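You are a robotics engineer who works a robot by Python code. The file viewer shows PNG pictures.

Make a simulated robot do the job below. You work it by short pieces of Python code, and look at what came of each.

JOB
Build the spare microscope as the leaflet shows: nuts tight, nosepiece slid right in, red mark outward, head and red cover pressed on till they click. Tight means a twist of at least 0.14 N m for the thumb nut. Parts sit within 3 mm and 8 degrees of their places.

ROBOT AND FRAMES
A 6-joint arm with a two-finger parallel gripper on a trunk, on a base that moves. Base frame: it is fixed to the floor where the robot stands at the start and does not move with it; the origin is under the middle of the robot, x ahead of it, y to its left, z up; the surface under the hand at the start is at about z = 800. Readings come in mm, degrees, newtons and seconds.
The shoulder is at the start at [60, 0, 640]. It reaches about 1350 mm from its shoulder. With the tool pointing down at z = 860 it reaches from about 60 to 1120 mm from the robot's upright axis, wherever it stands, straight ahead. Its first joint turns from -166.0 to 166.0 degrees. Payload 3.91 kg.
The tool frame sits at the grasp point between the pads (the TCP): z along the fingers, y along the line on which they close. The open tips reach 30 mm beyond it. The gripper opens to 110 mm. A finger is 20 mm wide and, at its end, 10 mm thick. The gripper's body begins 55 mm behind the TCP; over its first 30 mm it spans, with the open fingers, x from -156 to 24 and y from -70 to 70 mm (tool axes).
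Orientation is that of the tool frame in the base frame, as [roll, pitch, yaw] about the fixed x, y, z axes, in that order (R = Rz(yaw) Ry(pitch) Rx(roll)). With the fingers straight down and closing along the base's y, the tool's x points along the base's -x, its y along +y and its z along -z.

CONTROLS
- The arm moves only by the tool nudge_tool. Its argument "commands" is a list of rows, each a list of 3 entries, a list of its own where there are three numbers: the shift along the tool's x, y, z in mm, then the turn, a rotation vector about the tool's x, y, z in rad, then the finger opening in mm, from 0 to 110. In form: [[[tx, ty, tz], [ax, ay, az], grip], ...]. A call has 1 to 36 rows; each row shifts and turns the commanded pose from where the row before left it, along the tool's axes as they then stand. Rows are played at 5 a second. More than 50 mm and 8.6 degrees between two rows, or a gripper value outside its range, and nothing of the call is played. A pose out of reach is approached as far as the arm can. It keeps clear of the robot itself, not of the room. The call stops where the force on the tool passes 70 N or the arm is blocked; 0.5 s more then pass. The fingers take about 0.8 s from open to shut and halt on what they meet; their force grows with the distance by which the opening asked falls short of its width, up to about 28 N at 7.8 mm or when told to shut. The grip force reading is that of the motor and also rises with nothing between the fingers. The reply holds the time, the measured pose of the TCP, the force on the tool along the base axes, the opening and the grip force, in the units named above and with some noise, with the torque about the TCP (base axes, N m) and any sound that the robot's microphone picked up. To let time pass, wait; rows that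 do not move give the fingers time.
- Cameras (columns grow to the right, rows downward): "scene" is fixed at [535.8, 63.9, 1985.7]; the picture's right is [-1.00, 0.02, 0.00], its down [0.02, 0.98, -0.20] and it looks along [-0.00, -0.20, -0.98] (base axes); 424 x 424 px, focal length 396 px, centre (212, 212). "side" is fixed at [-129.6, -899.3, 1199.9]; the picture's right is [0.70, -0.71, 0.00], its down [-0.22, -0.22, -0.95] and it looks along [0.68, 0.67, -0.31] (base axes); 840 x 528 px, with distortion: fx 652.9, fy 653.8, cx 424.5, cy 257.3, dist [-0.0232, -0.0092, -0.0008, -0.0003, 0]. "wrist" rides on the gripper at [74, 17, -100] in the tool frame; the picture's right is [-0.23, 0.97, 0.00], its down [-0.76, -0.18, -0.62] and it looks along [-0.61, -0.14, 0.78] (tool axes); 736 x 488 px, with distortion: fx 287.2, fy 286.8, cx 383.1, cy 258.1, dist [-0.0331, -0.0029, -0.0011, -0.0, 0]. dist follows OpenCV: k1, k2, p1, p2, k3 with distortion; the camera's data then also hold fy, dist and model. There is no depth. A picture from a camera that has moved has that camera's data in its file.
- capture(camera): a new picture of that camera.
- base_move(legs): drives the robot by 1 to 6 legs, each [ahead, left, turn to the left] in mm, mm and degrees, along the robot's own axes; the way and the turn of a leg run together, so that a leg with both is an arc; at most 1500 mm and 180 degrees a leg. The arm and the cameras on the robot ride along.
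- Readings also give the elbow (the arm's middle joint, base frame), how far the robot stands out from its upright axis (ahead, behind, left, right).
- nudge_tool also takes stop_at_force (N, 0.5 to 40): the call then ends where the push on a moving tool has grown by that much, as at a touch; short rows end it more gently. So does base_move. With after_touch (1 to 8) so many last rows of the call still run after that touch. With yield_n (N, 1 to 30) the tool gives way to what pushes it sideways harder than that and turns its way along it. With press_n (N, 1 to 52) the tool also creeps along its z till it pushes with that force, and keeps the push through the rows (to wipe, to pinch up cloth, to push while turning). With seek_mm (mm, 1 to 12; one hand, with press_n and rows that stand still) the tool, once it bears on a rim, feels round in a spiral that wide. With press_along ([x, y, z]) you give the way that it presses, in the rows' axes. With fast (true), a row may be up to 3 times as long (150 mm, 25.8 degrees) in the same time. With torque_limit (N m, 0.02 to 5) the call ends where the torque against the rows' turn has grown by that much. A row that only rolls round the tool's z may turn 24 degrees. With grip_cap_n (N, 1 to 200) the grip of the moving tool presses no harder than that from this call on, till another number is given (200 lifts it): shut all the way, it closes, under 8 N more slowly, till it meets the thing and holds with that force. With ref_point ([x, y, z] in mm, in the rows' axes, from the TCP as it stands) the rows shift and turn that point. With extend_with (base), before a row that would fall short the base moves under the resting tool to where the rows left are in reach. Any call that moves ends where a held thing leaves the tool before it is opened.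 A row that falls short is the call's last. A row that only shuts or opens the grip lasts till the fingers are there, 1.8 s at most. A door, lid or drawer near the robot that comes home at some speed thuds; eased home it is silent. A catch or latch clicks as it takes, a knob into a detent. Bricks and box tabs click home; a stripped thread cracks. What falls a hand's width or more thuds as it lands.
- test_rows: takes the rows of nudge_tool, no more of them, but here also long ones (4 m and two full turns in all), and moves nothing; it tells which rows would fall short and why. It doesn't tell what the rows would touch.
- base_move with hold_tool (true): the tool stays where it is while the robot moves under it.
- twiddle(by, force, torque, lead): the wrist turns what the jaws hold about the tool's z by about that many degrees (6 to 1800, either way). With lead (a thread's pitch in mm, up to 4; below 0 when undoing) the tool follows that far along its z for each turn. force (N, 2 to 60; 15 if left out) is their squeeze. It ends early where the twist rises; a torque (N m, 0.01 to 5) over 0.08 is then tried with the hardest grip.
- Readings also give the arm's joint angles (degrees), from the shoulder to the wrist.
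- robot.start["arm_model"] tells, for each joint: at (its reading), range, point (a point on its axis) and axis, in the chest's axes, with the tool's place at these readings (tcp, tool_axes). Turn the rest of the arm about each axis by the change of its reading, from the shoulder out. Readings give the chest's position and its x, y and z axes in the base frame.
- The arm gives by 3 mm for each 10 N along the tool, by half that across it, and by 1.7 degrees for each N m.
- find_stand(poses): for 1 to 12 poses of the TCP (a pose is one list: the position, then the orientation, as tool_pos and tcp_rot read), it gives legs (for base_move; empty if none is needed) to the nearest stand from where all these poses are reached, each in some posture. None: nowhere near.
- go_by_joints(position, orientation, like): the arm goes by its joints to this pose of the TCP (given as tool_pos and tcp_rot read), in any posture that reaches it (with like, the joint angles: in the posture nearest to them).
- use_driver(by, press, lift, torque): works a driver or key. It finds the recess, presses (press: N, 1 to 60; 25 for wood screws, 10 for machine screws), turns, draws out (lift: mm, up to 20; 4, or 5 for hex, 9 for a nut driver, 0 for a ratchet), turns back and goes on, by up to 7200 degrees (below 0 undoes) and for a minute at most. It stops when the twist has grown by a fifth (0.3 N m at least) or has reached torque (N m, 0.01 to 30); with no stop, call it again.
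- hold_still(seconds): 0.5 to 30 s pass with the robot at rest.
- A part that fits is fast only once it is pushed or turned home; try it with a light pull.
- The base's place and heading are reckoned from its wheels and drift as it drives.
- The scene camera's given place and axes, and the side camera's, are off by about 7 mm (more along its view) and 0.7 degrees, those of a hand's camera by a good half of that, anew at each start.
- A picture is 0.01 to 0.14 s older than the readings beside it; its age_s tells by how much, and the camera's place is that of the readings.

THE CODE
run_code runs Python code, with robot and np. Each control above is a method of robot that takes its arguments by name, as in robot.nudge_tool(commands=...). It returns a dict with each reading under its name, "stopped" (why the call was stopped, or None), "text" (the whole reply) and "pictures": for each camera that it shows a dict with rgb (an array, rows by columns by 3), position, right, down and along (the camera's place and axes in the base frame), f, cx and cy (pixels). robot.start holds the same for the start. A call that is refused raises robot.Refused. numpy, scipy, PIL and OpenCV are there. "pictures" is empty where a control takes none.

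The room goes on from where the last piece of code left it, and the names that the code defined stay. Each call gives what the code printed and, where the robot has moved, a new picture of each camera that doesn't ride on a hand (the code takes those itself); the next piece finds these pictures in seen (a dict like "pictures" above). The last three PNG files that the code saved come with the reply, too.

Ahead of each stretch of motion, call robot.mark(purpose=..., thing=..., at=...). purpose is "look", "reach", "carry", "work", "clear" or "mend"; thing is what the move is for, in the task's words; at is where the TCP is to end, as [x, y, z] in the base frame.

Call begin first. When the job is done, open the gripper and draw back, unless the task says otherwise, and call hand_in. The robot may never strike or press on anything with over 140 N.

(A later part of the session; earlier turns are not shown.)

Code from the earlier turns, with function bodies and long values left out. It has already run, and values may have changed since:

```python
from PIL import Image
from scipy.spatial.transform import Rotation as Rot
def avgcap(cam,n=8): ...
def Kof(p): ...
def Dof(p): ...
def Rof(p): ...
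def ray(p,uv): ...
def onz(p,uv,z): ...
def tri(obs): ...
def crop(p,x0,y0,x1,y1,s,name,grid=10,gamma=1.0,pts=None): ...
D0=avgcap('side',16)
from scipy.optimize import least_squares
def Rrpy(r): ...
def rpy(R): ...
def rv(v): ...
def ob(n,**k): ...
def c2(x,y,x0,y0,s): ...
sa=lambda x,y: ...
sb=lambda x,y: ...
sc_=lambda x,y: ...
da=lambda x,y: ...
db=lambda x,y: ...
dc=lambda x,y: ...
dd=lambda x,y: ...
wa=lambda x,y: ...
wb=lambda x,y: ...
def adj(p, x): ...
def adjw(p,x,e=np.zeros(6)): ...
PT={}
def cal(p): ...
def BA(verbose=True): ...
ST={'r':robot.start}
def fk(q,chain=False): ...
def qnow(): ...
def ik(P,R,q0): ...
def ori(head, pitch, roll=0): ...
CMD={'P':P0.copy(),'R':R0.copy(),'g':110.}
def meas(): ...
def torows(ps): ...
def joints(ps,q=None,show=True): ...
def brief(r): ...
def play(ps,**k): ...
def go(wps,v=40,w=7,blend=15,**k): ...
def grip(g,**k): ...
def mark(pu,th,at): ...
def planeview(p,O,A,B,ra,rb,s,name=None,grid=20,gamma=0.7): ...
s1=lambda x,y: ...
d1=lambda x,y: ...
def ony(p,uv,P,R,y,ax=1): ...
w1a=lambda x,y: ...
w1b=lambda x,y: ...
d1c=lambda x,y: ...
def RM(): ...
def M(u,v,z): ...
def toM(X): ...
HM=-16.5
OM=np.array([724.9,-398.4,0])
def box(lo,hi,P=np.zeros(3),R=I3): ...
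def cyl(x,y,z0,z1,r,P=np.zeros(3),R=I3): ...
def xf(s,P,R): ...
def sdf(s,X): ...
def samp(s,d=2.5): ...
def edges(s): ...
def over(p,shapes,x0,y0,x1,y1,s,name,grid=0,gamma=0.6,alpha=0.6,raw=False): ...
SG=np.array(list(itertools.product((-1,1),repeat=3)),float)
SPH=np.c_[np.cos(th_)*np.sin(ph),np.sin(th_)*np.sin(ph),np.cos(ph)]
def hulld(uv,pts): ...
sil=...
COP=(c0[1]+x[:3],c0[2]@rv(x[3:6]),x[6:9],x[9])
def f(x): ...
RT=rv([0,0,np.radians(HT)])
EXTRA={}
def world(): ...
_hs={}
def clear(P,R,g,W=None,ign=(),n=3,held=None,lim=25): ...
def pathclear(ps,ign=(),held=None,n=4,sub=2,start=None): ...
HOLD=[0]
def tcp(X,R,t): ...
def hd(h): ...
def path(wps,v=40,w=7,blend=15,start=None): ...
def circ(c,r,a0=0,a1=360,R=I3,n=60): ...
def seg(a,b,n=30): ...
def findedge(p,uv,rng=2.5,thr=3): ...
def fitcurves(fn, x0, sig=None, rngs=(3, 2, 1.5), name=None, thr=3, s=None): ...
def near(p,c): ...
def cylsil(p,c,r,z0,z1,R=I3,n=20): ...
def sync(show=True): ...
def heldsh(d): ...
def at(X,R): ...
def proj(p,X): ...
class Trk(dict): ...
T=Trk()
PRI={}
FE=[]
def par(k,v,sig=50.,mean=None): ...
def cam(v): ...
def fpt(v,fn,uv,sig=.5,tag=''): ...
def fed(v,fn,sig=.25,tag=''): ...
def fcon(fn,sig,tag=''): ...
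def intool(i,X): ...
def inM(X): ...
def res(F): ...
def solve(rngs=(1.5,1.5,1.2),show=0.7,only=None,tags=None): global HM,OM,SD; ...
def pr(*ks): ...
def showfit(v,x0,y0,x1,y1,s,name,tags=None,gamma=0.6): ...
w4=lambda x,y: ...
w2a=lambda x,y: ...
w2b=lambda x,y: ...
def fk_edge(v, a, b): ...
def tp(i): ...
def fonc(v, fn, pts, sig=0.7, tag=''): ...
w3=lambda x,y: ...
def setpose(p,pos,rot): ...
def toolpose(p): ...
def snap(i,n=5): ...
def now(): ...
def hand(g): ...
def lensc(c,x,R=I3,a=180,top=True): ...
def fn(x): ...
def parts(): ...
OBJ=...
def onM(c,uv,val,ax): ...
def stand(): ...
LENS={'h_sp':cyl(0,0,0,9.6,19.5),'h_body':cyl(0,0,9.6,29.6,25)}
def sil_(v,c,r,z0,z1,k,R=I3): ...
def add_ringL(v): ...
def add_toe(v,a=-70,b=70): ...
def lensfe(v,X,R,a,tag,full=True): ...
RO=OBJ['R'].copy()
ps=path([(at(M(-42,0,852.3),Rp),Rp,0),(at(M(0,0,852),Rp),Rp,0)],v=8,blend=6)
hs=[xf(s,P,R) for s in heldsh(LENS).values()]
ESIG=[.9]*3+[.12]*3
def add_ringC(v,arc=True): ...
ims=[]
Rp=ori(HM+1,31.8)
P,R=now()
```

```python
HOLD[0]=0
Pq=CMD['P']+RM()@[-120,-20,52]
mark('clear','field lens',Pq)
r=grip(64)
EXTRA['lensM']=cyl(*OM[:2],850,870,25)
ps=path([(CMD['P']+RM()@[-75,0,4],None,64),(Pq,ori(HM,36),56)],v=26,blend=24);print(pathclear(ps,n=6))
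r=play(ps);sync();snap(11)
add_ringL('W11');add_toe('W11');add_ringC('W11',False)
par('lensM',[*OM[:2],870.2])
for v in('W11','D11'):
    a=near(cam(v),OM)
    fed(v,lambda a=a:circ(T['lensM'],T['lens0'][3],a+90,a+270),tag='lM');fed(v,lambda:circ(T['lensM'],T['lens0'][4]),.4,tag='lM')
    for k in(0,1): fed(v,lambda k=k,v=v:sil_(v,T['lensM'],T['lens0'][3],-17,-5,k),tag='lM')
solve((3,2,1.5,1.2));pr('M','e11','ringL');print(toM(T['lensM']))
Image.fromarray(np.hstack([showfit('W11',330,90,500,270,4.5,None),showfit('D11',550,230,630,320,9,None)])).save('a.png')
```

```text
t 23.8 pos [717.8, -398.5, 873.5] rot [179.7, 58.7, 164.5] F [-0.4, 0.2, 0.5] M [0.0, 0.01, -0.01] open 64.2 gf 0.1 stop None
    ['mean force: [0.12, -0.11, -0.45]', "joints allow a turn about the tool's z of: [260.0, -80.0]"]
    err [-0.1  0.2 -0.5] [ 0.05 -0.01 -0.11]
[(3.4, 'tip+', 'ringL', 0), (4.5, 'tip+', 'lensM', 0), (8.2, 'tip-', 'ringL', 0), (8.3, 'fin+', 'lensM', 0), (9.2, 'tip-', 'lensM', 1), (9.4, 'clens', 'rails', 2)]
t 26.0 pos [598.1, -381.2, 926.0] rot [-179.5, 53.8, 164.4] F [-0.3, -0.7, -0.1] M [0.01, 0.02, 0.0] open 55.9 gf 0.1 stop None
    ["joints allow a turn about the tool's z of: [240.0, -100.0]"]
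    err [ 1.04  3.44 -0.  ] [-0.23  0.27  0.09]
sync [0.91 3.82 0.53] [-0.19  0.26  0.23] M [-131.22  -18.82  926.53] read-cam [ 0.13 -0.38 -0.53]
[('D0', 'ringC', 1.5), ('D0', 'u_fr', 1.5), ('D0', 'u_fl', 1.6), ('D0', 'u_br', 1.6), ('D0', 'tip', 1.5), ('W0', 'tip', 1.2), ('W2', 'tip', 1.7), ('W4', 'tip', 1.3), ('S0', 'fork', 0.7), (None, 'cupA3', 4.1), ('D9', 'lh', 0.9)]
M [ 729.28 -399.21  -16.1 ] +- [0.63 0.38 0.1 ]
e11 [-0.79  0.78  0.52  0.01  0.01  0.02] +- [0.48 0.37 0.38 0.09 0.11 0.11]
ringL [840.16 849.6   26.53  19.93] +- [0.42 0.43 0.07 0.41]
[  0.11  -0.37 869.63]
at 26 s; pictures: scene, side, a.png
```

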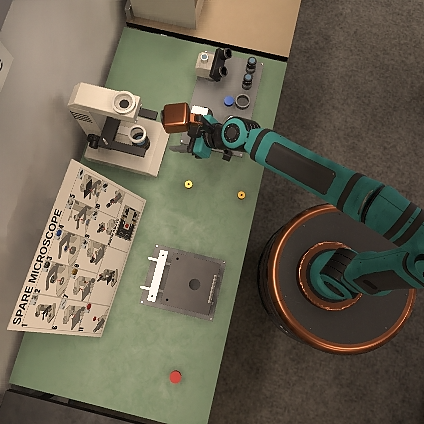

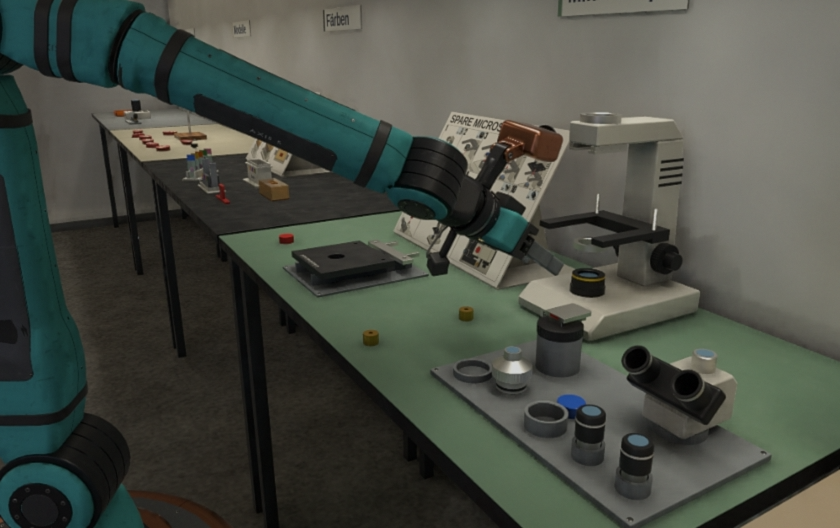

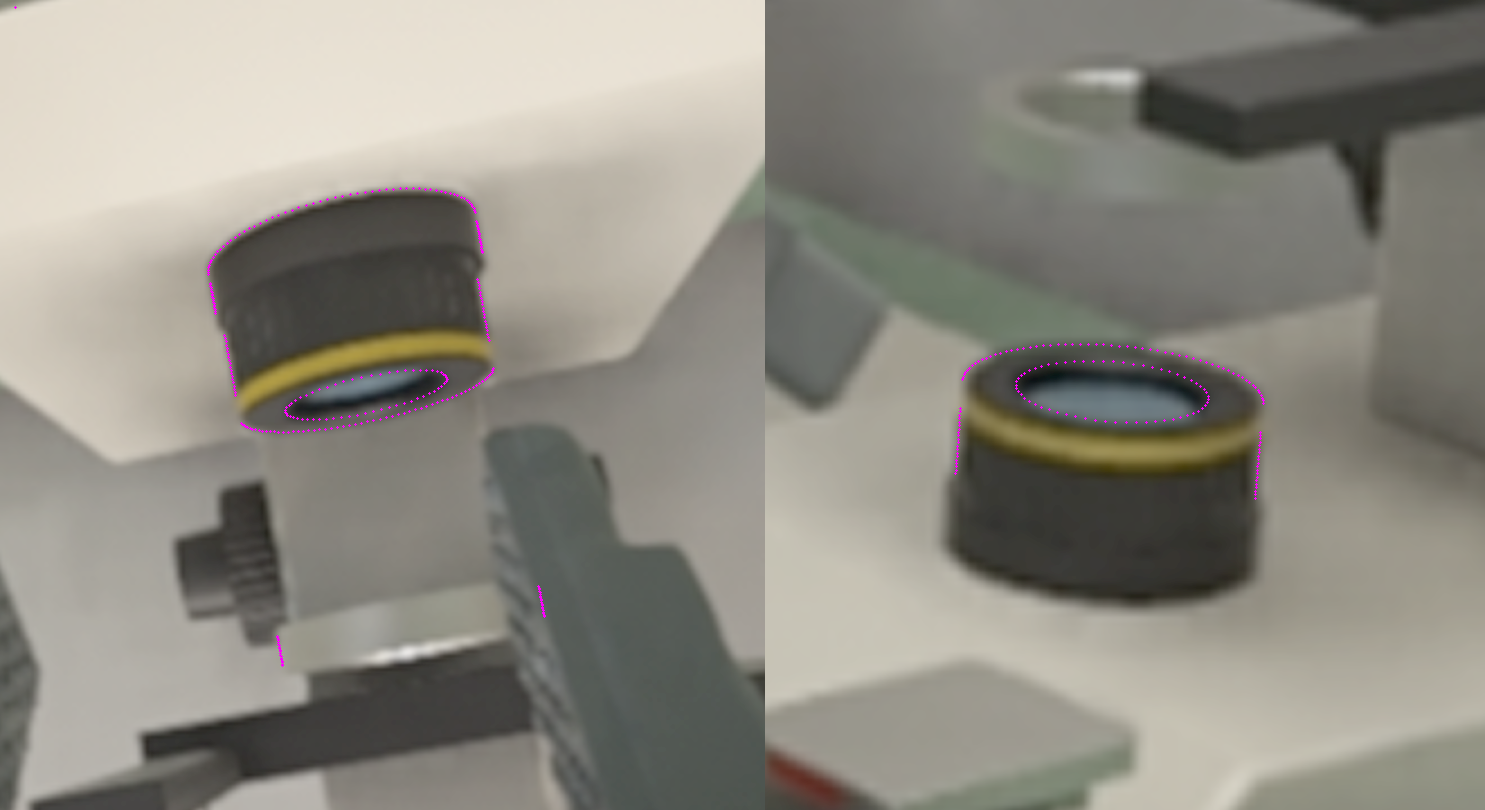

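```python
FE[:]=[F for F in FE if not(F['tag']=='ringC' and F['v']=='W11')]
def play(ps,**k):
    off=meas()[0]-CMD['P'];st=(CMD['P'],CMD['R'],CMD['g']);Roff=meas()[1]@CMD['R'].T
    r=robot.nudge_tool(commands=torows(ps),**k); ST['r']=r;P,R=meas()
    if r['stopped'] and "row's line" in r['stopped']:
        best=None
        for a,b in zip([st]+ps[:-1],ps):
            for s in np.linspace(0,1,21):
                p=a[0]+(b[0]-a[0])*s;rr=a[1]@rv(s*Rot.from_matrix(a[1].T@b[1]).as_rotvec());d=np.linalg.norm(p-(P-off))**2+(100*Rot.from_matrix(rr.T@R).magnitude())**2
                if best is None or d<best[0]: best=(d,p,rr,b[2])
        CMD['P'],CMD['R'],CMD['g']=best[1:]
    elif r['stopped'] or any(a in k for a in('press_n','yield_n')): CMD['P'],CMD['R'],CMD['g']=P-off,Roff.T@R,ps[-1][2]
    else: CMD['P'],CMD['R'],CMD['g']=ps[-1]
    brief(r); print('    err',P-ps[-1][0],np.degrees(Rot.from_matrix(R@ps[-1][1].T).as_rotvec()))
    return r
def brief(r):
    print('t',r['t'],'pos',r['tool_pos'],'rot',r['tcp_rot'],'F',r['ft_force'],'M',r['moment'],'open',r['opening'],'gf',r['gripper_force'])
    known=('t:','tool_pos','tcp_rot','ft_force','moment','opening','gripper_force','joint angles','elbow','robot x','stands out','chest','joints allow')
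    ex=[l for l in r['text'].split('\n') if not l.startswith(known)]
    if ex: print('   ',ex)
def sync(k=0.5):
    P,R=now();d=Rot.from_matrix(R@CMD['R'].T).as_rotvec();print('sync',P-CMD['P'],np.degrees(d))
    CMD['P']=CMD['P']+k*(P-CMD['P']);CMD['R']=rv(k*d)@CMD['R']
_parts2=parts
def parts():
    Q=_parts2();c=T['cupA'];Q['cupA']=cyl(c[0],c[1],807,826.5,23);xy=lambda X:np.array([X[0],X[1],0])
    Q['tray']=box((-6,-6,801),(199,334,807.7),xy(PT['t_fr']),RT);return Q
W=world();Fc=T['filt0'][:3]*[1,1,0];print(T['filt0'])
for th in(29,30,31,32):
    for h in(-35,-25,-15,-5):
        R=ori(h,th);print('pick',th,h,clear(tcp(Fc+hd(h)*2+[0,0,810],R,(10,0,30)),R,44,W,('filter',('tip+','tray'),('tip-','tray'),('tip+','table'),('tip-','table'))))
for th in(16,18,20,22,24,26):
    R=ori(HM,th)
    for z in(871,875): print('place',th,z,clear(tcp(M(2,0,z),R,(10,0,30)),R,31,W,('lensM',),5))
```

```text
[ 453.62 -549.48  822.38   15.35]
pick 29 -35 [(-4.1, 'tip-', 'cupA'), (-2.9, 'fin-', 'cupA'), (-0.0, 'cam', 'table')]
pick 29 -25 [(-2.7, 'fin-', 'cupA'), (-2.7, 'tip-', 'cupA'), (1.0, 'cam', 'table')]
pick 29 -15 [(-0.5, 'fin-', 'cupA'), (1.7, 'cam', 'table'), (2.5, 'tip-', 'cupA')]
pick 29 -5 [(1.1, 'rail', 'eyeL'), (1.4, 'cam', 'table'), (3.2, 'fin+', 'cupA')]
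pick 30 -35 [(-3.7, 'tip-', 'cupA'), (-2.5, 'fin-', 'cupA'), (3.0, 'cam', 'table')]
pick 30 -25 [(-2.5, 'fin-', 'cupA'), (-2.5, 'tip-', 'cupA'), (3.8, 'cam', 'table')]
pick 30 -15 [(-0.0, 'fin-', 'cupA'), (2.7, 'tip-', 'cupA'), (4.3, 'cam', 'table')]
pick 30 -5 [(0.4, 'rail', 'eyeL'), (3.7, 'fin+', 'cupA'), (3.7, 'fin-', 'cupA')]
pick 31 -35 [(-3.3, 'tip-', 'cupA'), (-2.1, 'fin-', 'cupA'), (5.9, 'cam', 'table')]
pick 31 -25 [(-2.1, 'fin-', 'cupA'), (-2.1, 'tip-', 'cupA'), (6.6, 'cam', 'table')]
pick 31 -15 [(0.5, 'fin-', 'cupA'), (2.9, 'tip-', 'cupA'), (7.1, 'cam', 'table')]
pick 31 -5 [(0.7, 'rail', 'eyeL'), (4.2, 'fin+', 'cupA'), (4.2, 'fin-', 'cupA')]
pick 32 -35 [(-2.9, 'tip-', 'cupA'), (-1.7, 'fin-', 'cupA'), (8.9, 'cam', 'table')]
pick 32 -25 [(-1.7, 'fin-', 'cupA'), (-1.7, 'tip-', 'cupA'), (9.4, 'cam', 'table')]
pick 32 -15 [(1.0, 'fin-', 'cupA'), (3.1, 'tip-', 'cupA'), (9.9, 'cam', 'table')]
pick 32 -5 [(0.5, 'rail', 'eyeL'), (4.8, 'fin+', 'cupA'), (4.8, 'fin-', 'cupA')]
place 16 871 [(8.4, 'clens', 'rails'), (10.0, 'copper', 'rails'), (11.0, 'fin+', 'ringC'), (11.0, 'fin-', 'ringC'), (12.1, 'tip+', 'ringC')]
place 16 875 [(7.0, 'clens', 'rails'), (7.2, 'fin+', 'ringC'), (7.2, 'fin-', 'ringC'), (8.0, 'copper', 'rails'), (8.1, 'tip+', 'ringC')]
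place 18 871 [(2.0, 'clens', 'rails'), (5.3, 'copper', 'rails'), (7.4, 'clens', 'arm'), (9.8, 'fin+', 'ringC'), (9.8, 'fin-', 'ringC')]
place 18 875 [(0.7, 'clens', 'rails'), (1.6, 'copper', 'rails'), (4.7, 'clens', 'arm'), (6.1, 'fin+', 'ringC'), (6.1, 'fin-', 'ringC')]
place 20 871 [(-3.4, 'clens', 'rails'), (2.1, 'copper', 'rails'), (3.8, 'clens', 'arm'), (8.6, 'fin+', 'ringC'), (8.6, 'fin-', 'ringC')]
place 20 875 [(-4.6, 'clens', 'rails'), (-1.3, 'copper', 'rails'), (-0.2, 'clens', 'arm'), (5.0, 'fin+', 'ringC'), (5.0, 'fin-', 'ringC')]
place 22 871 [(-5.2, 'clens', 'rails'), (-0.6, 'copper', 'rails'), (2.7, 'clens', 'arm'), (7.4, 'fin+', 'ringC'), (7.4, 'fin-', 'ringC')]
place 22 875 [(-5.0, 'clens', 'rails'), (-3.8, 'copper', 'rails'), (-1.3, 'clens', 'arm'), (3.8, 'fin+', 'ringC'), (3.8, 'fin-', 'ringC')]
place 24 871 [(-5.2, 'clens', 'rails'), (-1.7, 'copper', 'rails'), (1.8, 'clens', 'arm'), (6.1, 'fin+', 'ringC'), (6.1, 'fin-', 'ringC')]
place 24 875 [(-5.2, 'clens', 'rails'), (-5.1, 'copper', 'rails'), (-2.2, 'clens', 'arm'), (2.6, 'fin+', 'ringC'), (2.6, 'fin-', 'ringC')]
place 26 871 [(-5.1, 'clens', 'rails'), (-3.1, 'copper', 'rails'), (1.0, 'clens', 'arm'), (4.8, 'fin+', 'ringC'), (4.8, 'fin-', 'ringC')]
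place 26 875 [(-5.2, 'copper', 'rails'), (-5.0, 'clens', 'rails'), (-3.0, 'clens', 'arm'), (1.1, 'copper', 'arm'), (1.5, 'fin+', 'ringC')]
at 26 s; pictures: none, as the robot has not moved
```

```python
d9=lambda x,y:c2(x,y,520,110,8);d2=lambda x,y:c2(x-720,y,530,180,8)
sil2=sil+[(D9,W9,[d9(*a) for a in[(235,450),(255,385),(280,320),(690,397),(717,425),(700,500),(677,578),(640,597),(560,595)]]),(D2,W2,[d2(*a) for a in[(760,310),(785,210),(812,122),(850,105),(950,100),(1380,205),(1413,245),(1385,350),(1355,450),(1290,480),(1200,492)]])]
idx={id(globals()[f'W{i}']):i for i in(0,1,2,9)}
def f(x):
    Rb=COP[1]@rv(x[3:6]);X=((SG*(x[6:9]-x[9]))[:,None]+SPH*x[9]).reshape(-1,3)@Rb.T+COP[0]+x[:3];r=[]
    for p,w,pts in sil2: r+=list(hulld(proj(cal(p),intool(idx[id(w)],X)),pts))
    return np.r_[r,x[:3]/20,x[3:6]*2,(x[9]-5)/3]
s=least_squares(f,np.r_[np.zeros(6),COP[2],6]);x=s.x;print(x,s.fun.round(1))
COP=(COP[0]+x[:3],COP[1]@rv(x[3:6]),x[6:9],x[9])
X=((SG*(x[6:9]-x[9]))[:,None]+SPH*x[9]).reshape(-1,3)@COP[1].T+COP[0];print(X.min(0),X.max(0));_hs.clear()
ims=[]
for v,i,k in[('D',2,8),('D',4,8),('D',11,8),('S',0,12),('S',1,12),('S',4,12),('S',5,12),('S',11,12)]:
    c=cam(f'{v}{i}');u,w=proj(c,intool(i,COP[0]))[0].astype(int);n=32 if v=='D' else 24
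    ims.append(over(globals()[f'{v}{i}'],[xf(hand(50)['clens'],*tp(i))],u-n,w-n,u+n,w+n,192/n,None,alpha=.35))
Image.fromarray(np.vstack([np.hstack(ims[:4]),np.hstack(ims[4:])])).save('a.png')
```

```text
[-1.73  0.85  1.08  0.    0.01 -0.   18.8  33.28 30.64  7.21] [-0.1 -0.2 -0.2 -0.2  0.  -0.1 -0.2  0.4  0.4  0.   0.7  0.4  0.2  0.4
 -0.2  0.9 -0.3 -0.6  0.6 -0.3 -0.5 -0.5 -0.2 -0.2 -0.2 -0.2 -0.1  0.2
 -0.1 -0.2 -0.5 -0.3  0.3 -0.1 -0.2 -1.  -0.1  0.2  0.6  1.1  0.6  0.2
  0.5  0.6 -0.3  0.1  0.8  0.  -0.8 -0.6 -0.6 -0.8 -0.1  0.   0.1  0.
  0.  -0.   0.7]
[-153.7  -27.4 -129. ] [-100.15   51.98  -49.53]
at 26 s; pictures: a.png
```

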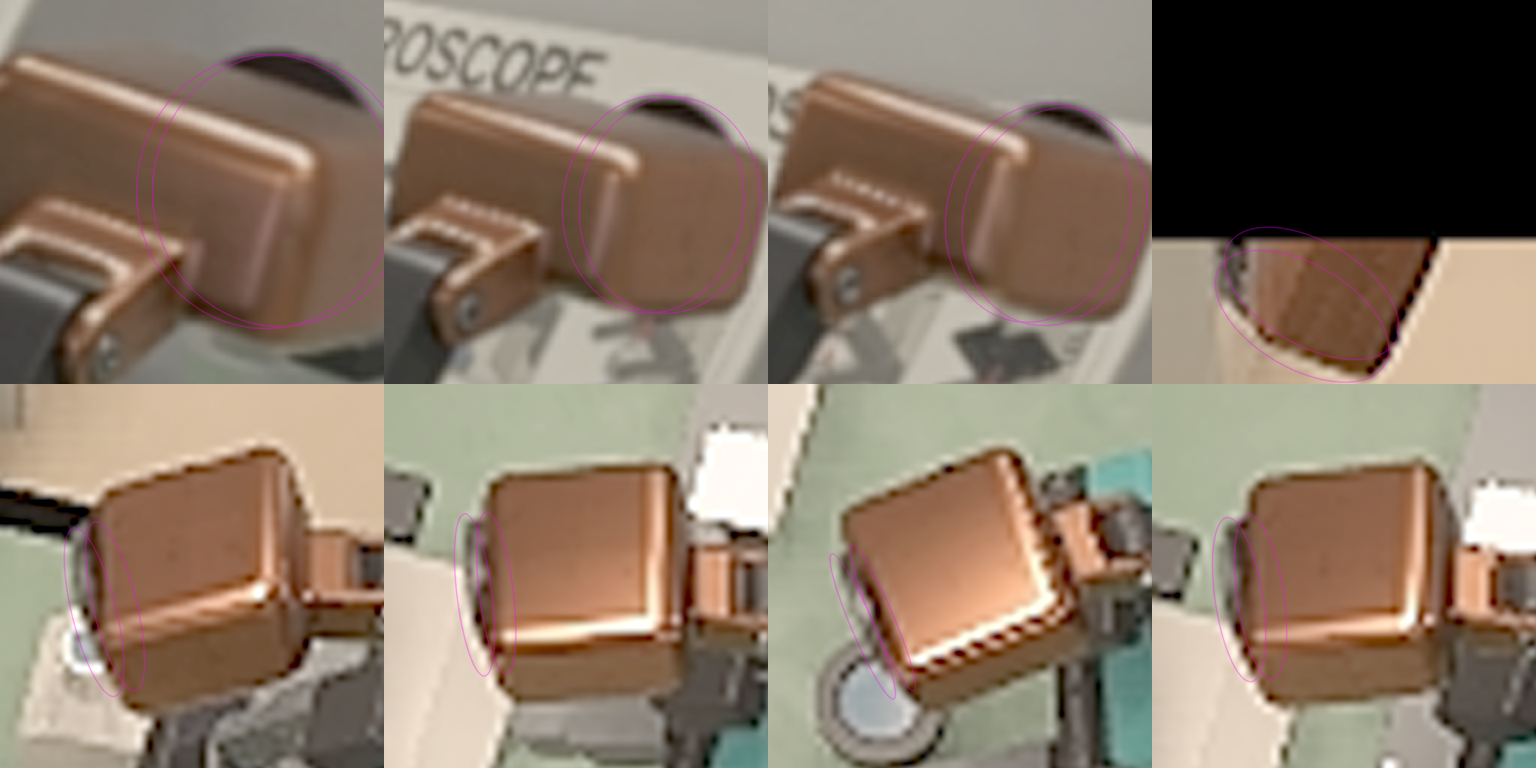

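```python
_hand3=hand
def hand(g):
    H=_hand3(g);H['clens']=cyl(0,0,30,34.5,25,COP[0],COP[1]);H['wrist']=cyl(0,0,-250,-160,56);return H
_hs.clear()
_stand2=stand
def stand():
    S=_stand2();R=RM();B=lambda a,b:box(a,b,OM,R);del S['rails']
    S.update(railL=B((-31,14,1060),(26,26,1071)),railR=B((-31,-26,1060),(26,-14,1071)),arm=B((-31,-29,1070.5),(136,29,1099)),ringC=cyl(0,0,911,921,26.2,OM,R));return S
W=world()
for dh in(-60,-40,-20,0,20,40,60,75,90):
    o=[]
    for th in(14,17,20,24,28):
        h=HM+dh;R=ori(h,th);o+=clear(tcp(M(0,0,872)+hd(h)*4,R,(10,0,30)),R,31,W,('lensM',),1)
    print('filter',dh,o)
for dh in(-40,-20,-10,0,10,20,40,60,75,90):
    o=[]
    for th in(12,15,18,21):
        h=HM+dh;R=ori(h,th);o+=[min(clear(tcp(M(0,0,z)+hd(h)*6,R,(10,0,30)),R,44,W,('ringC','link'),1,lim=60)[0] for z in(922,934))]
    print('cond',dh,o)
Cc=T['cond']*[1,1,0];print(toM(Cc),toM(onz(cam('W0'),[(400,16),(600,32)],801)),toM(onz(cam('S0'),[sb(938,510),sb(750,1355)],801)))
for th in(8,12,15,18,21,24,27):
    R=ori(-15,th);print('pick cond',th,clear(tcp(Cc+hd(-15)*6+[0,0,819],R,(10,0,30)),R,56,W,('cond','cond_top','cond_sp')))
crop(W2,480,0,736,200,5,'a.png',10,0.8)
crop(D0,480,335,545,400,14,'b.png',10,0.7);
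```

```text
filter -60 [(-3.2, 'blk', 'forkL'), (-3.6, 'blk', 'forkL'), (-4.2, 'blk', 'forkL'), (-4.9, 'clens', 'railL'), (-5.5, 'copper', 'railL')]
filter -40 [(2.1, 'blk', 'forkL'), (0.2, 'blk', 'forkL'), (-3.3, 'clens', 'railL'), (-5.2, 'clens', 'railL'), (-5.4, 'copper', 'railL')]
filter -20 [(8.3, 'clens', 'railL'), (-1.0, 'clens', 'railL'), (-5.5, 'clens', 'railL'), (-4.5, 'clens', 'railL'), (-5.3, 'clens', 'railL')]
filter 0 [(11.6, 'fin+', 'ringC'), (3.7, 'copper', 'railR'), (-2.8, 'clens', 'railL'), (-4.9, 'clens', 'railL'), (-5.2, 'clens', 'railL')]
filter 20 [(6.9, 'copper', 'railR'), (2.6, 'copper', 'railR'), (0.7, 'copper', 'railR'), (-4.4, 'clens', 'railL'), (-5.3, 'copper', 'railL')]
filter 40 [(-2.4, 'wrist', 'np'), (-1.4, 'wrist', 'np'), (-1.5, 'blk', 'forkR'), (-3.9, 'rail', 'forkR'), (-5.1, 'copper', 'railR')]
filter 60 [(-3.2, 'blk', 'forkR'), (-3.6, 'blk', 'forkR'), (-5.2, 'clens', 'railR'), (-4.1, 'blk', 'forkR'), (-5.3, 'copper', 'railR')]
filter 75 [(-3.1, 'blk', 'forkR'), (-3.6, 'blk', 'forkR'), (-4.2, 'blk', 'forkR'), (-4.2, 'copper', 'railR'), (-5.4, 'copper', 'railR')]
filter 90 [(1.5, 'rail', 'cross'), (-2.4, 'rail', 'cross'), (-3.0, 'rail', 'cross'), (-4.9, 'clens', 'railR'), (-5.5, 'copper', 'railR')]
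cond -40 [(-4.2, 'car+', 'forkL'), (-6.0, 'clens', 'arm'), (-11.8, 'clens', 'arm'), (-14.1, 'clens', 'arm')]
cond -20 [(-4.0, 'fin+', 'forkL'), (-4.1, 'fin+', 'forkL'), (-9.2, 'clens', 'arm'), (-14.2, 'clens', 'arm')]
cond -10 [(1.7, 'fin+', 'forkL'), (1.4, 'clens', 'arm'), (-6.5, 'clens', 'arm'), (-14.0, 'clens', 'arm')]
cond 0 [(9.7, 'copper', 'arm'), (2.1, 'copper', 'arm'), (-6.1, 'clens', 'arm'), (-13.8, 'clens', 'arm')]
cond 10 [(1.7, 'fin-', 'forkR'), (0.0, 'copper', 'arm'), (-7.6, 'copper', 'arm'), (-13.8, 'clens', 'arm')]
cond 20 [(-4.0, 'fin-', 'forkR'), (-4.1, 'fin-', 'forkR'), (-10.3, 'copper', 'arm'), (-14.0, 'clens', 'arm')]
cond 40 [(-4.2, 'car-', 'forkR'), (-6.1, 'clens', 'arm'), (-12.1, 'clens', 'arm'), (-14.1, 'clens', 'arm')]
cond 60 [(-4.1, 'fin-', 'forkR'), (-4.2, 'clens', 'arm'), (-10.1, 'clens', 'arm'), (-14.1, 'clens', 'arm')]
cond 75 [(-4.2, 'car+', 'forkR'), (-4.1, 'fin+', 'forkR'), (-5.7, 'clens', 'arm'), (-13.1, 'clens', 'arm')]
cond 90 [(-4.1, 'fin+', 'forkR'), (-4.1, 'fin+', 'forkR'), (-4.1, 'clens', 'arm'), (-12.6, 'clens', 'arm')]
[-247.86 -141.64    0.  ] [[-378.5  -231.05  801.  ]
 [-381.69   49.12  801.  ]] [[-377.   -411.37  801.  ]
 [-384.86  -31.2   801.  ]]
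pick cond 8 [(-1.2, 'cam', 'table'), (-0.3, 'stalk', 'table'), (4.0, 'tip+', 'cupB')]
pick cond 12 [(-2.6, 'cam', 'table'), (2.6, 'stalk', 'table'), (4.5, 'tip+', 'cupB')]
pick cond 15 [(-0.5, 'cam', 'table'), (4.9, 'tip+', 'cupB'), (5.1, 'stalk', 'table')]
pick cond 18 [(1.2, 'cam', 'table'), (5.2, 'tip+', 'cupB'), (8.1, 'stalk', 'table')]
pick cond 21 [(2.5, 'cam', 'table'), (5.4, 'tip+', 'cupB'), (11.3, 'tip+', 'tray')]
pick cond 24 [(4.9, 'cam', 'table'), (5.7, 'tip+', 'cupB'), (11.3, 'tip+', 'tray')]
pick cond 27 [(5.9, 'tip+', 'cupB'), (9.7, 'cam', 'table'), (11.3, 'tip+', 'tray')]
at 26 s; pictures: a.png, b.png
```

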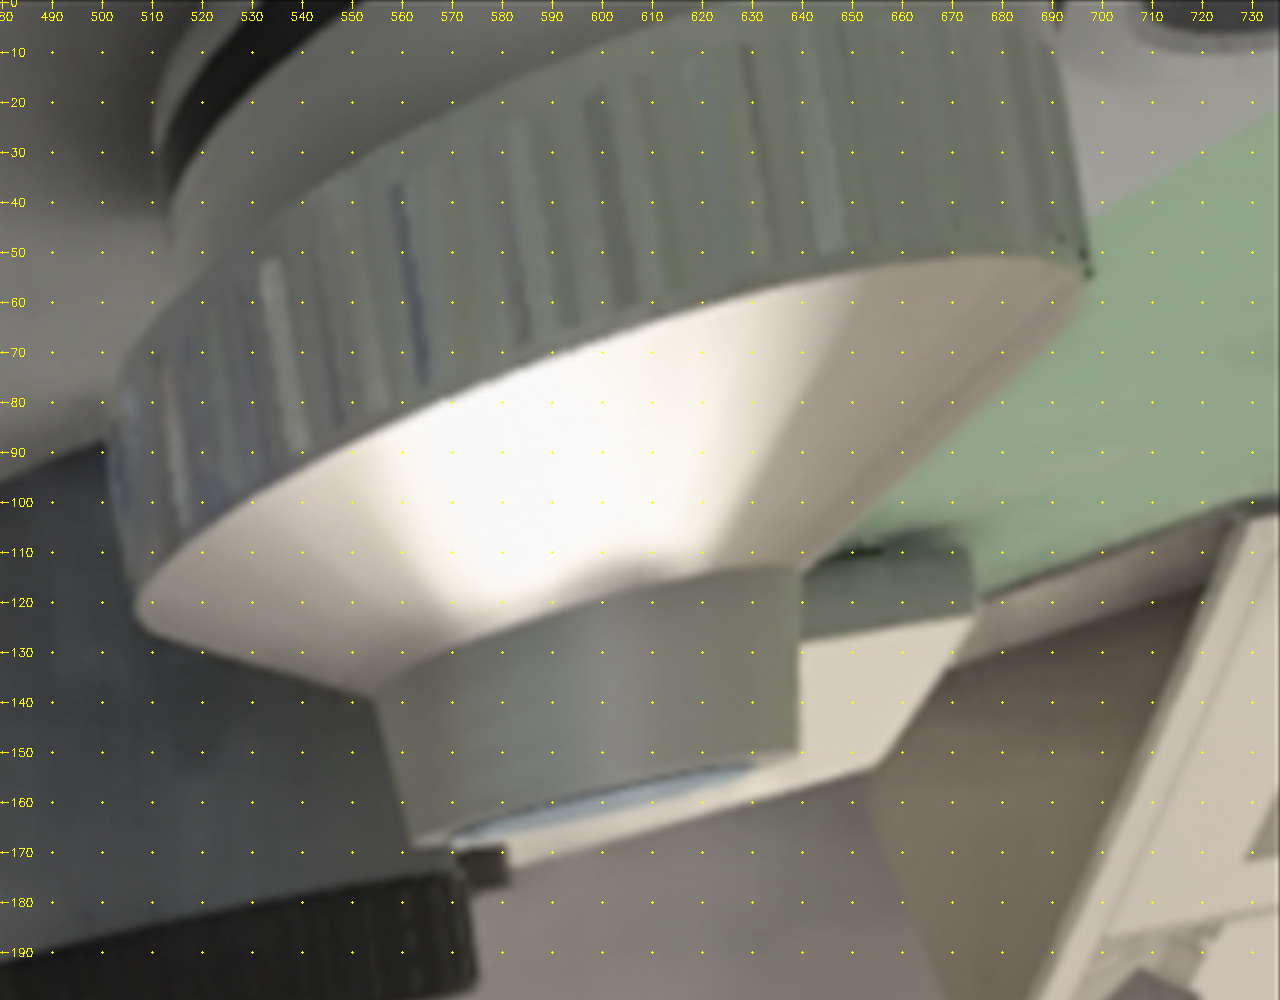

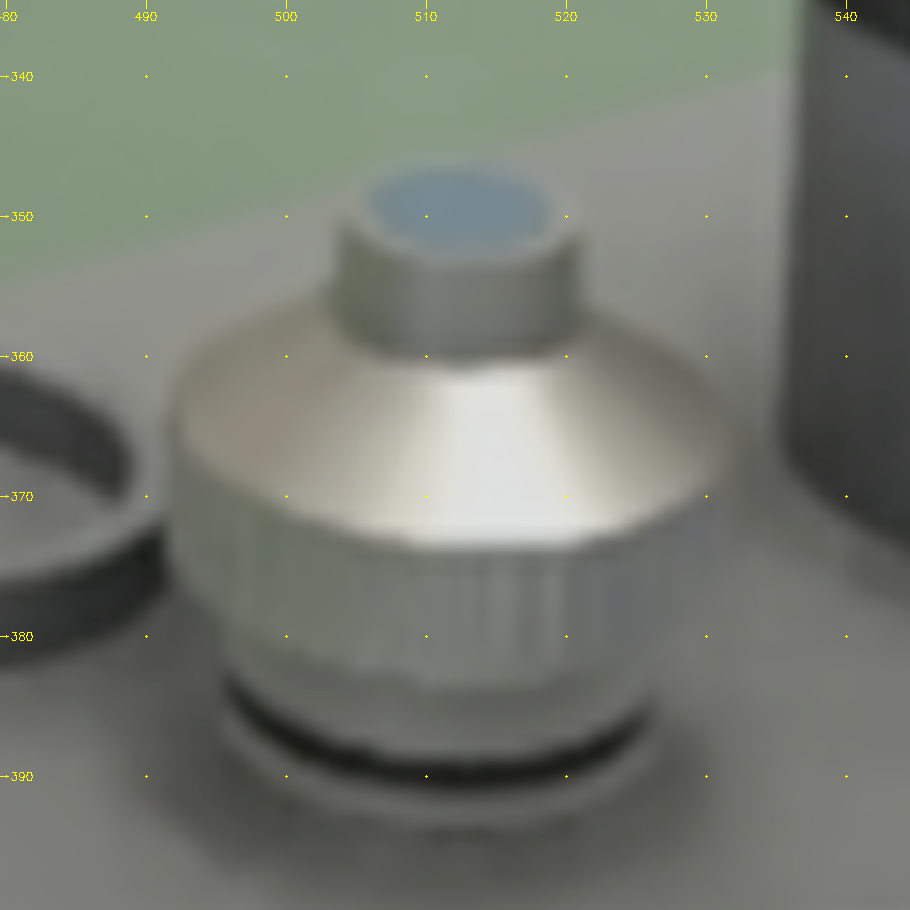

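```python
CMD['P'],CMD['R']=tp(11)
ig=('filter',('tip+','tray'),('tip-','tray'),('tip+','table'),('tip-','table'))
for h in(-7,-8,-9,-10,-11):
    R=ori(h,31);print(h,clear(tcp(Fc+hd(h)*6+[0,0,809.6],R,(10,0,30)),R,41,W,ig,4),clear(tcp(Fc+hd(h)*6+[0,0,809.6],R,(10,0,30)),R,30,W,ig,1))
h=-9;R=ori(h,31);Pg=tcp(Fc+hd(h)*6+[0,0,809.6],R,(10,0,30));Pp=Pg+[0,0,28]
ps=path([(M(-200,-130,935),ori(-12,34),50),(Pp+[3,4,60],R,41),(Pp,R,41)],v=32,blend=36);print(pathclear(ps,n=5));joints(ps)
mark('reach','blue filter',Pg)
r=play(ps);sync();snap(12)
over(W12,{k:v for k,v in parts().items() if k in('filter','cupA','eyeL','cond','cond_top','turret','np')},0,0,736,330,2.2,'a.png',20,0.6,0.4);
```

```text
-7 [(0.6, 'rail', 'eyeL'), (4.0, 'fin-', 'cupA'), (5.6, 'fin+', 'cupA'), (6.2, 'cam', 'table')] [(0.6, 'rail', 'eyeL')]
-8 [(1.5, 'rail', 'eyeL'), (3.5, 'fin-', 'cupA'), (6.1, 'fin+', 'cupA'), (6.3, 'cam', 'table')] [(1.4, 'fin-', 'cupA')]
-9 [(2.8, 'rail', 'eyeL'), (3.2, 'fin-', 'cupA'), (6.3, 'cam', 'table'), (6.5, 'fin+', 'cupA')] [(1.3, 'fin-', 'cupA')]
-10 [(2.9, 'fin-', 'cupA'), (4.2, 'rail', 'eyeL'), (6.3, 'cam', 'table'), (7.0, 'fin+', 'cupA')] [(1.3, 'fin-', 'cupA')]
-11 [(2.6, 'fin-', 'cupA'), (5.6, 'rail', 'eyeL'), (6.3, 'cam', 'table'), (7.5, 'fin+', 'cupA')] [(1.1, 'fin-', 'cupA')]
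[(15.1, 'rail', 'eyeL', 10), (15.9, 'tip+', 'filter', 10), (15.9, 'tip-', 'filter', 10), (17.8, 'tip-', 'bino', 10), (18.9, 'tip-', 'tubeL', 8)]
n 11 end [  68.    3.  120.   76.   50. -109.] min [  43.   -6.  117.   58.   26. -109.] max [ 68.   3. 120.  76.  50. -72.] step [4. 2. 1. 3. 4. 5.]
t 28.8 pos [439.1, -550.2, 863.8] rot [179.6, 58.8, 170.1] F [1.0, -0.4, -0.1] M [0.0, -0.01, -0.03] open 41.1 gf 0.1
    err [-0.14 -3.    2.18] [ 0.24  0.16 -0.56]
sync [-0.26 -3.04  2.4 ] [ 0.24  0.14 -0.47]
at 29 s; pictures: scene, side, a.png
```

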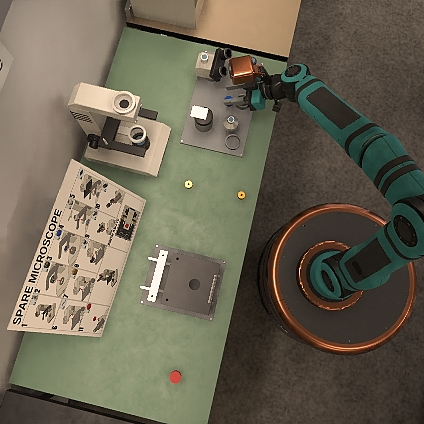

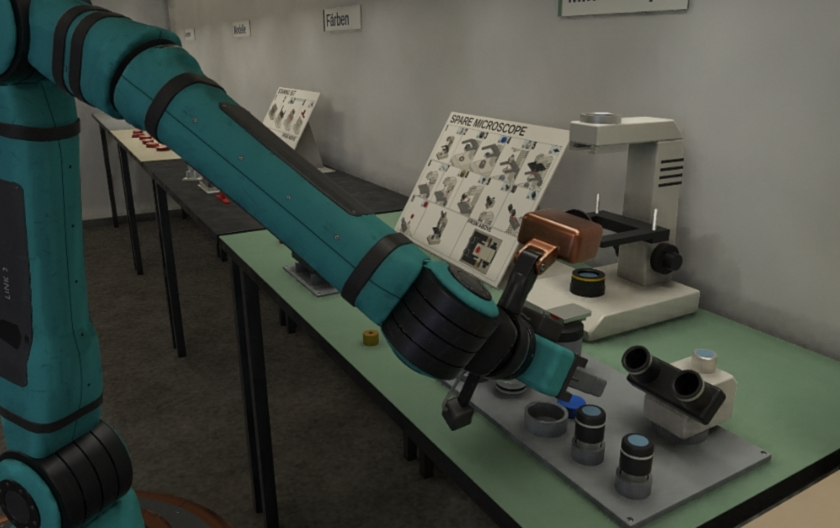

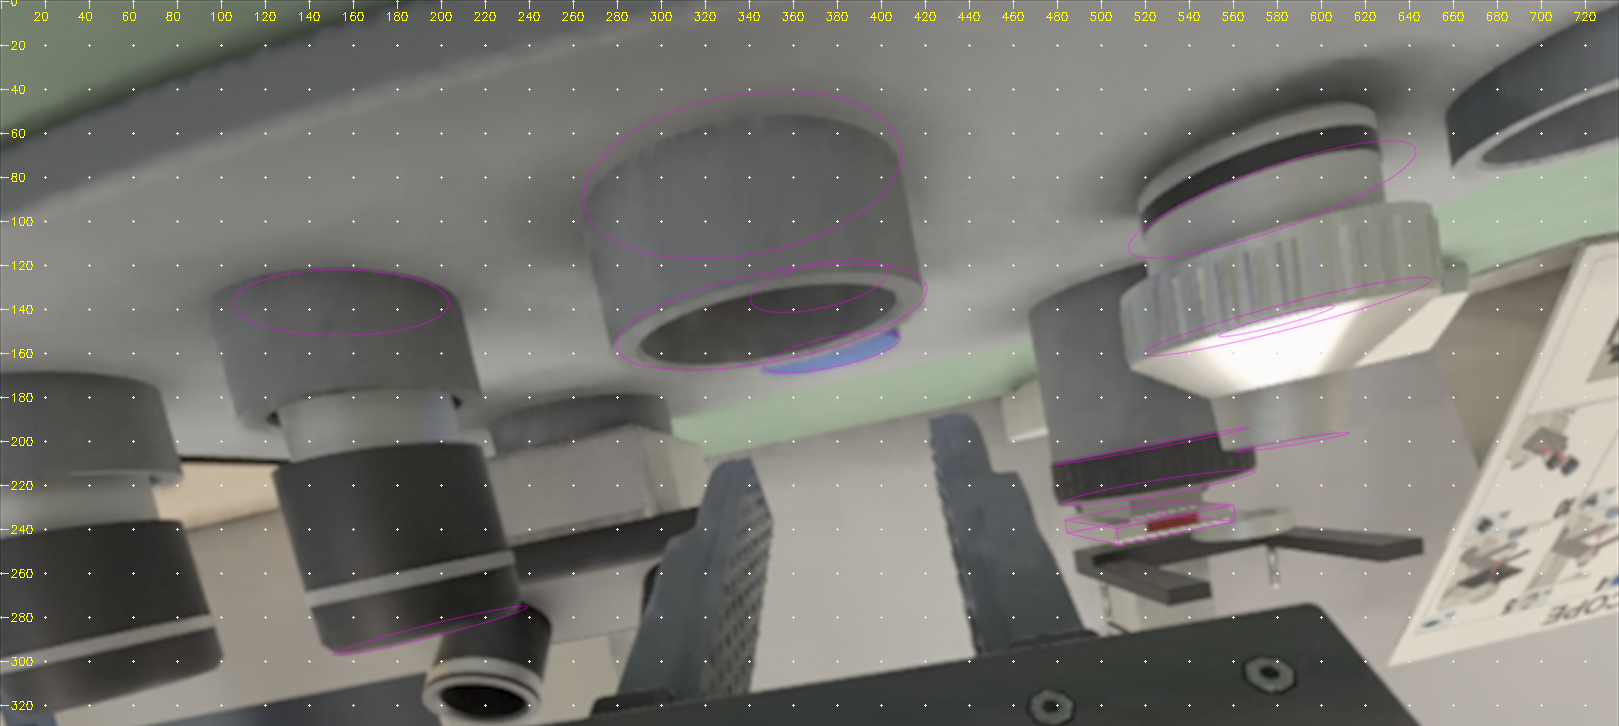

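```python
FE[:]=[F for F in FE if F['tag']!='cupA3']
par('cupO',[809,826.5,22.7]);xy=lambda X,z=0:np.array([X[0],X[1],z],float)
for v in('W12','D0'):
    a=near(cam(v),T['cupA'][:3]);fed(v,lambda a=a:circ(xy(T['cupA'],T['cupO'][0]),T['cupO'][2],a-75,a+75),tag='cupO')
    for k in(0,1): fed(v,lambda k=k,v=v:sil_(v,xy(T['cupA']),T['cupO'][2],812,824,k),tag='cupO')
fed('W12',lambda:circ(T['cupA'][:3],T['cupA'][3],-100,80),tag='cupA');fed('W12',lambda:circ(T['filt0'][:3],T['filt0'][3],-100,100),.3,tag='filt0')
fed('W12',lambda:sil_('W12',xy(T['filt0']),T['filt0'][3],819,821.5,1),.5,tag='filt0')
for a in[((0,1,4),(0,2,4)),((0,2,3),(0,2,4)),((0,2,3),(40,2,3)),((0,-1,4),(0,-2,4)),((0,-1,3),(0,-1,4))]: fk_edge('W12',*a)
par('cdim',[18,23,9.7,826,838.5,809.3]);par('edim',[12,15,16.5,832,823])
for v in('W12','W2','D0'):
    a=near(cam(v),T['cond'])
    for k in(0,1):
        fed(v,lambda k=k,v=v:sil_(v,xy(T['cond']),T['cdim'][1],828,837,k),.4,tag='cnd');fed(v,lambda k=k,v=v:sil_(v,xy(T['cond']),T['cdim'][2],852,858,k),.4,tag='cnd')
        if v!='W2': fed(v,lambda k=k,v=v:sil_(v,xy(T['cond']),T['cdim'][0],813,822,k),.4,tag='cnd')
    fed(v,lambda a=a:circ(xy(T['cond'],T['cdim'][4]),T['cdim'][1],a-60,a+60),.4,tag='cnd');fed(v,lambda a=a:circ(xy(T['cond'],T['cdim'][3]),T['cdim'][1],a-70,a+70),.6,tag='cnd')
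    if v!='W2': fed(v,lambda a=a:circ(xy(T['cond'],T['cdim'][5]),T['cdim'][0],a-70,a+70),.4,tag='cnd')
for v in('W12','D0'):
  for n in('eyeL','eyeR'):
    a=near(cam(v),T[n])
    for k in(0,1):
        fed(v,lambda k=k,v=v,n=n:sil_(v,xy(T[n]),T['edim'][1],834,846,k),.3,tag='eye');fed(v,lambda k=k,v=v,n=n:sil_(v,xy(T[n]),T['edim'][2],811,821,k),.5,tag='eye')
    fed(v,lambda a=a,n=n:circ(xy(T[n],T['edim'][3]),T['edim'][1],a-50,a+50),.3,tag='eye')
solve((4,3,2,1.5,1.2));pr('cW','M','e12','cupO','cupA','filt0','cdim','cond','edim','eyeL','ztray','lens0')
showfit('W12',0,0,736,330,2.2,'a.png');
```

```text
[('D0', 'ringC', 1.5), ('D0', 'u_fr', 1.6), ('D0', 'u_fl', 1.7), ('D0', 'u_br', 1.7), ('D0', 'tip', 1.6), ('W0', 'tip', 1.3), ('W2', 'tip', 1.7), ('W4', 'tip', 1.3), ('S0', 'fork', 0.7), ('D9', 'lh', 0.9), ('W12', 'cnd', 0.9)]
cW [ 1.51 -0.65 -2.15 -0.36 -0.76 -0.08] +- [0.25 0.2  0.44 0.09 0.1  0.09]
M [ 729.12 -399.21  -16.08] +- [0.63 0.38 0.1 ]
e12 [-0.16  0.73 -0.83 -0.03 -0.04  0.02] +- [0.4  0.37 0.34 0.07 0.08 0.07]
cupO [808.55 826.5   23.27] +- [ 0.46 50.    0.06]
cupA [ 409.52 -545.7   825.66   19.14] +- [0.52 0.41 0.44 0.07]
filt0 [ 453.88 -549.2   822.4    15.13] +- [0.63 0.41 0.45 0.11]
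cdim [ 18.4   23.18  10.32 826.13 839.11 809.62] +- [0.08 0.09 0.05 0.45 0.43 0.46]
cond [ 451.79 -466.62  858.66] +- [0.57 0.38 0.76]
edim [ 12.    14.29  16.37 832.46 823.  ] +- [50.    0.04  0.06  0.45 50.  ]
eyeL [ 392.99 -608.34  860.58] +- [0.54 0.47 0.59]
ztray [807.89] +- [0.51]
lens0 [ 512.35 -551.78  837.97   25.18   16.08  834.89   14.48] +- [0.53 0.39 0.42 0.08 0.1  0.62 0.25]
at 29 s; pictures: a.png
```

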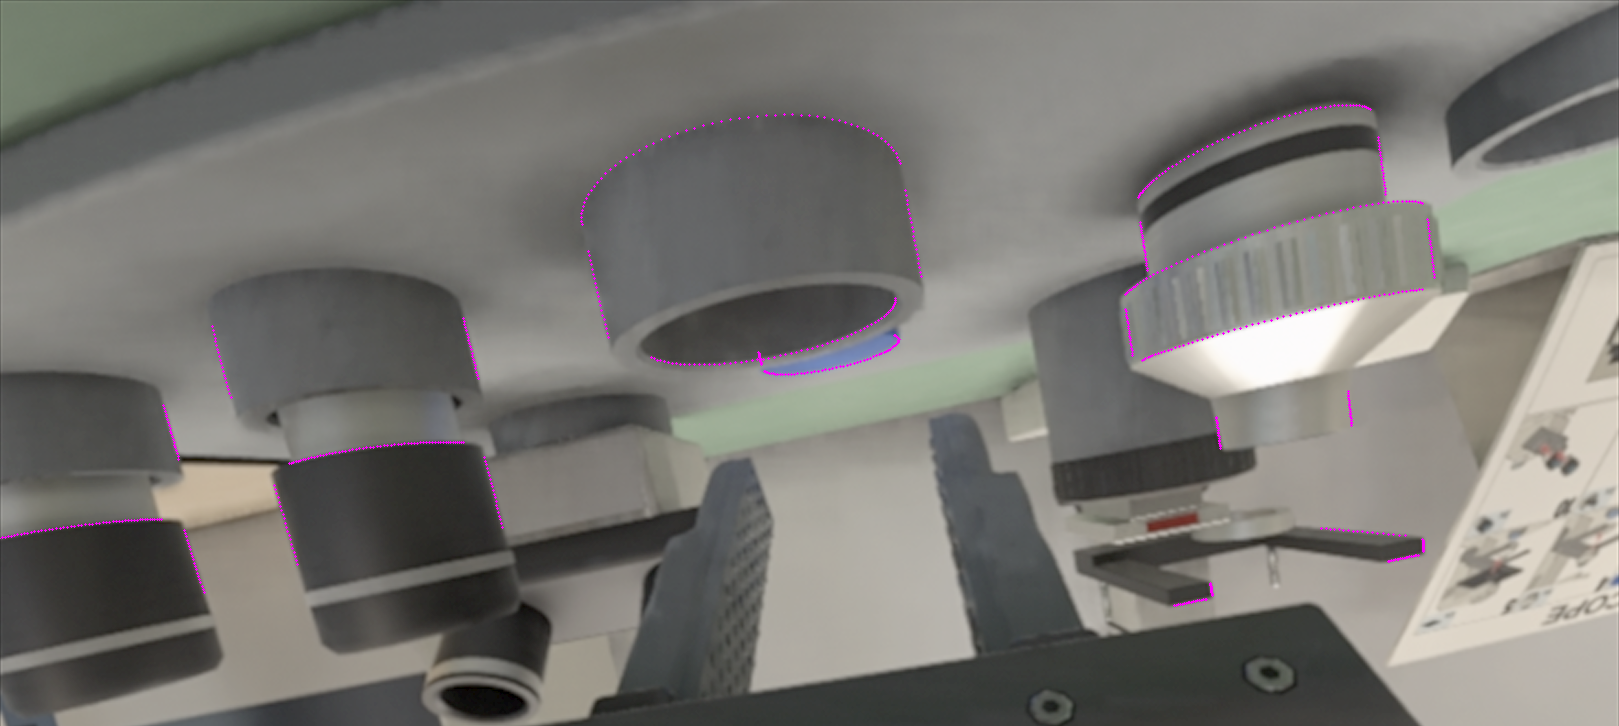

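```python
CMD['P'],CMD['R']=tp(12);Fc=xy(T['filt0'])
h=-10;R=ori(h,31.5);Pg=tcp(Fc+hd(h)*5.5+[0,0,810.4],R,(10,0,30))
ps=path([(Pg,R,41)],v=6);print(pathclear(ps,ig))
r=play(ps,stop_at_force=4)
r=grip(0,grip_cap_n=14);snap(13,3);HOLD[0]=31
P,R=toolpose(W13);fs=[cyl(*Fc[:2],808.6,822.6,15.5)]
Image.fromarray(np.hstack([over(W13,fs,300,140,470,300,4.5,None,alpha=.3),over(D13,fs+[xf(hand(30)['tip-'],P,R)],530,360,610,440,9,None,alpha=.3)])).save('a.png')
```

```text
[(3.4, 'fin-', 'cupA', 6), (4.9, 'rail', 'eyeL', 6), (7.6, 'tip-', 'cupA', 6), (7.9, 'fin+', 'cupA', 6)]
t 30.7 pos [437.0, -546.7, 833.8] rot [-179.6, 58.8, 170.9] F [0.3, -0.5, 0.1] M [-0.02, -0.01, 0.01] open 41.1 gf 0.1
    err [-2.26 -0.08 -0.8 ] [-0.25 -0.26  0.56]
t 31.4 pos [438.2, -546.5, 832.8] rot [-179.9, 58.7, 170.6] F [-0.7, 0.3, 1.9] M [0.0, -0.05, 0.0] open 31.1 gf 12.3
    ['mean force: [-0.02, -0.13, 0.62]']
    err [-1.06  0.12 -1.8 ] [-0.09 -0.19  0.51]
at 31 s; pictures: scene, side, a.png
```

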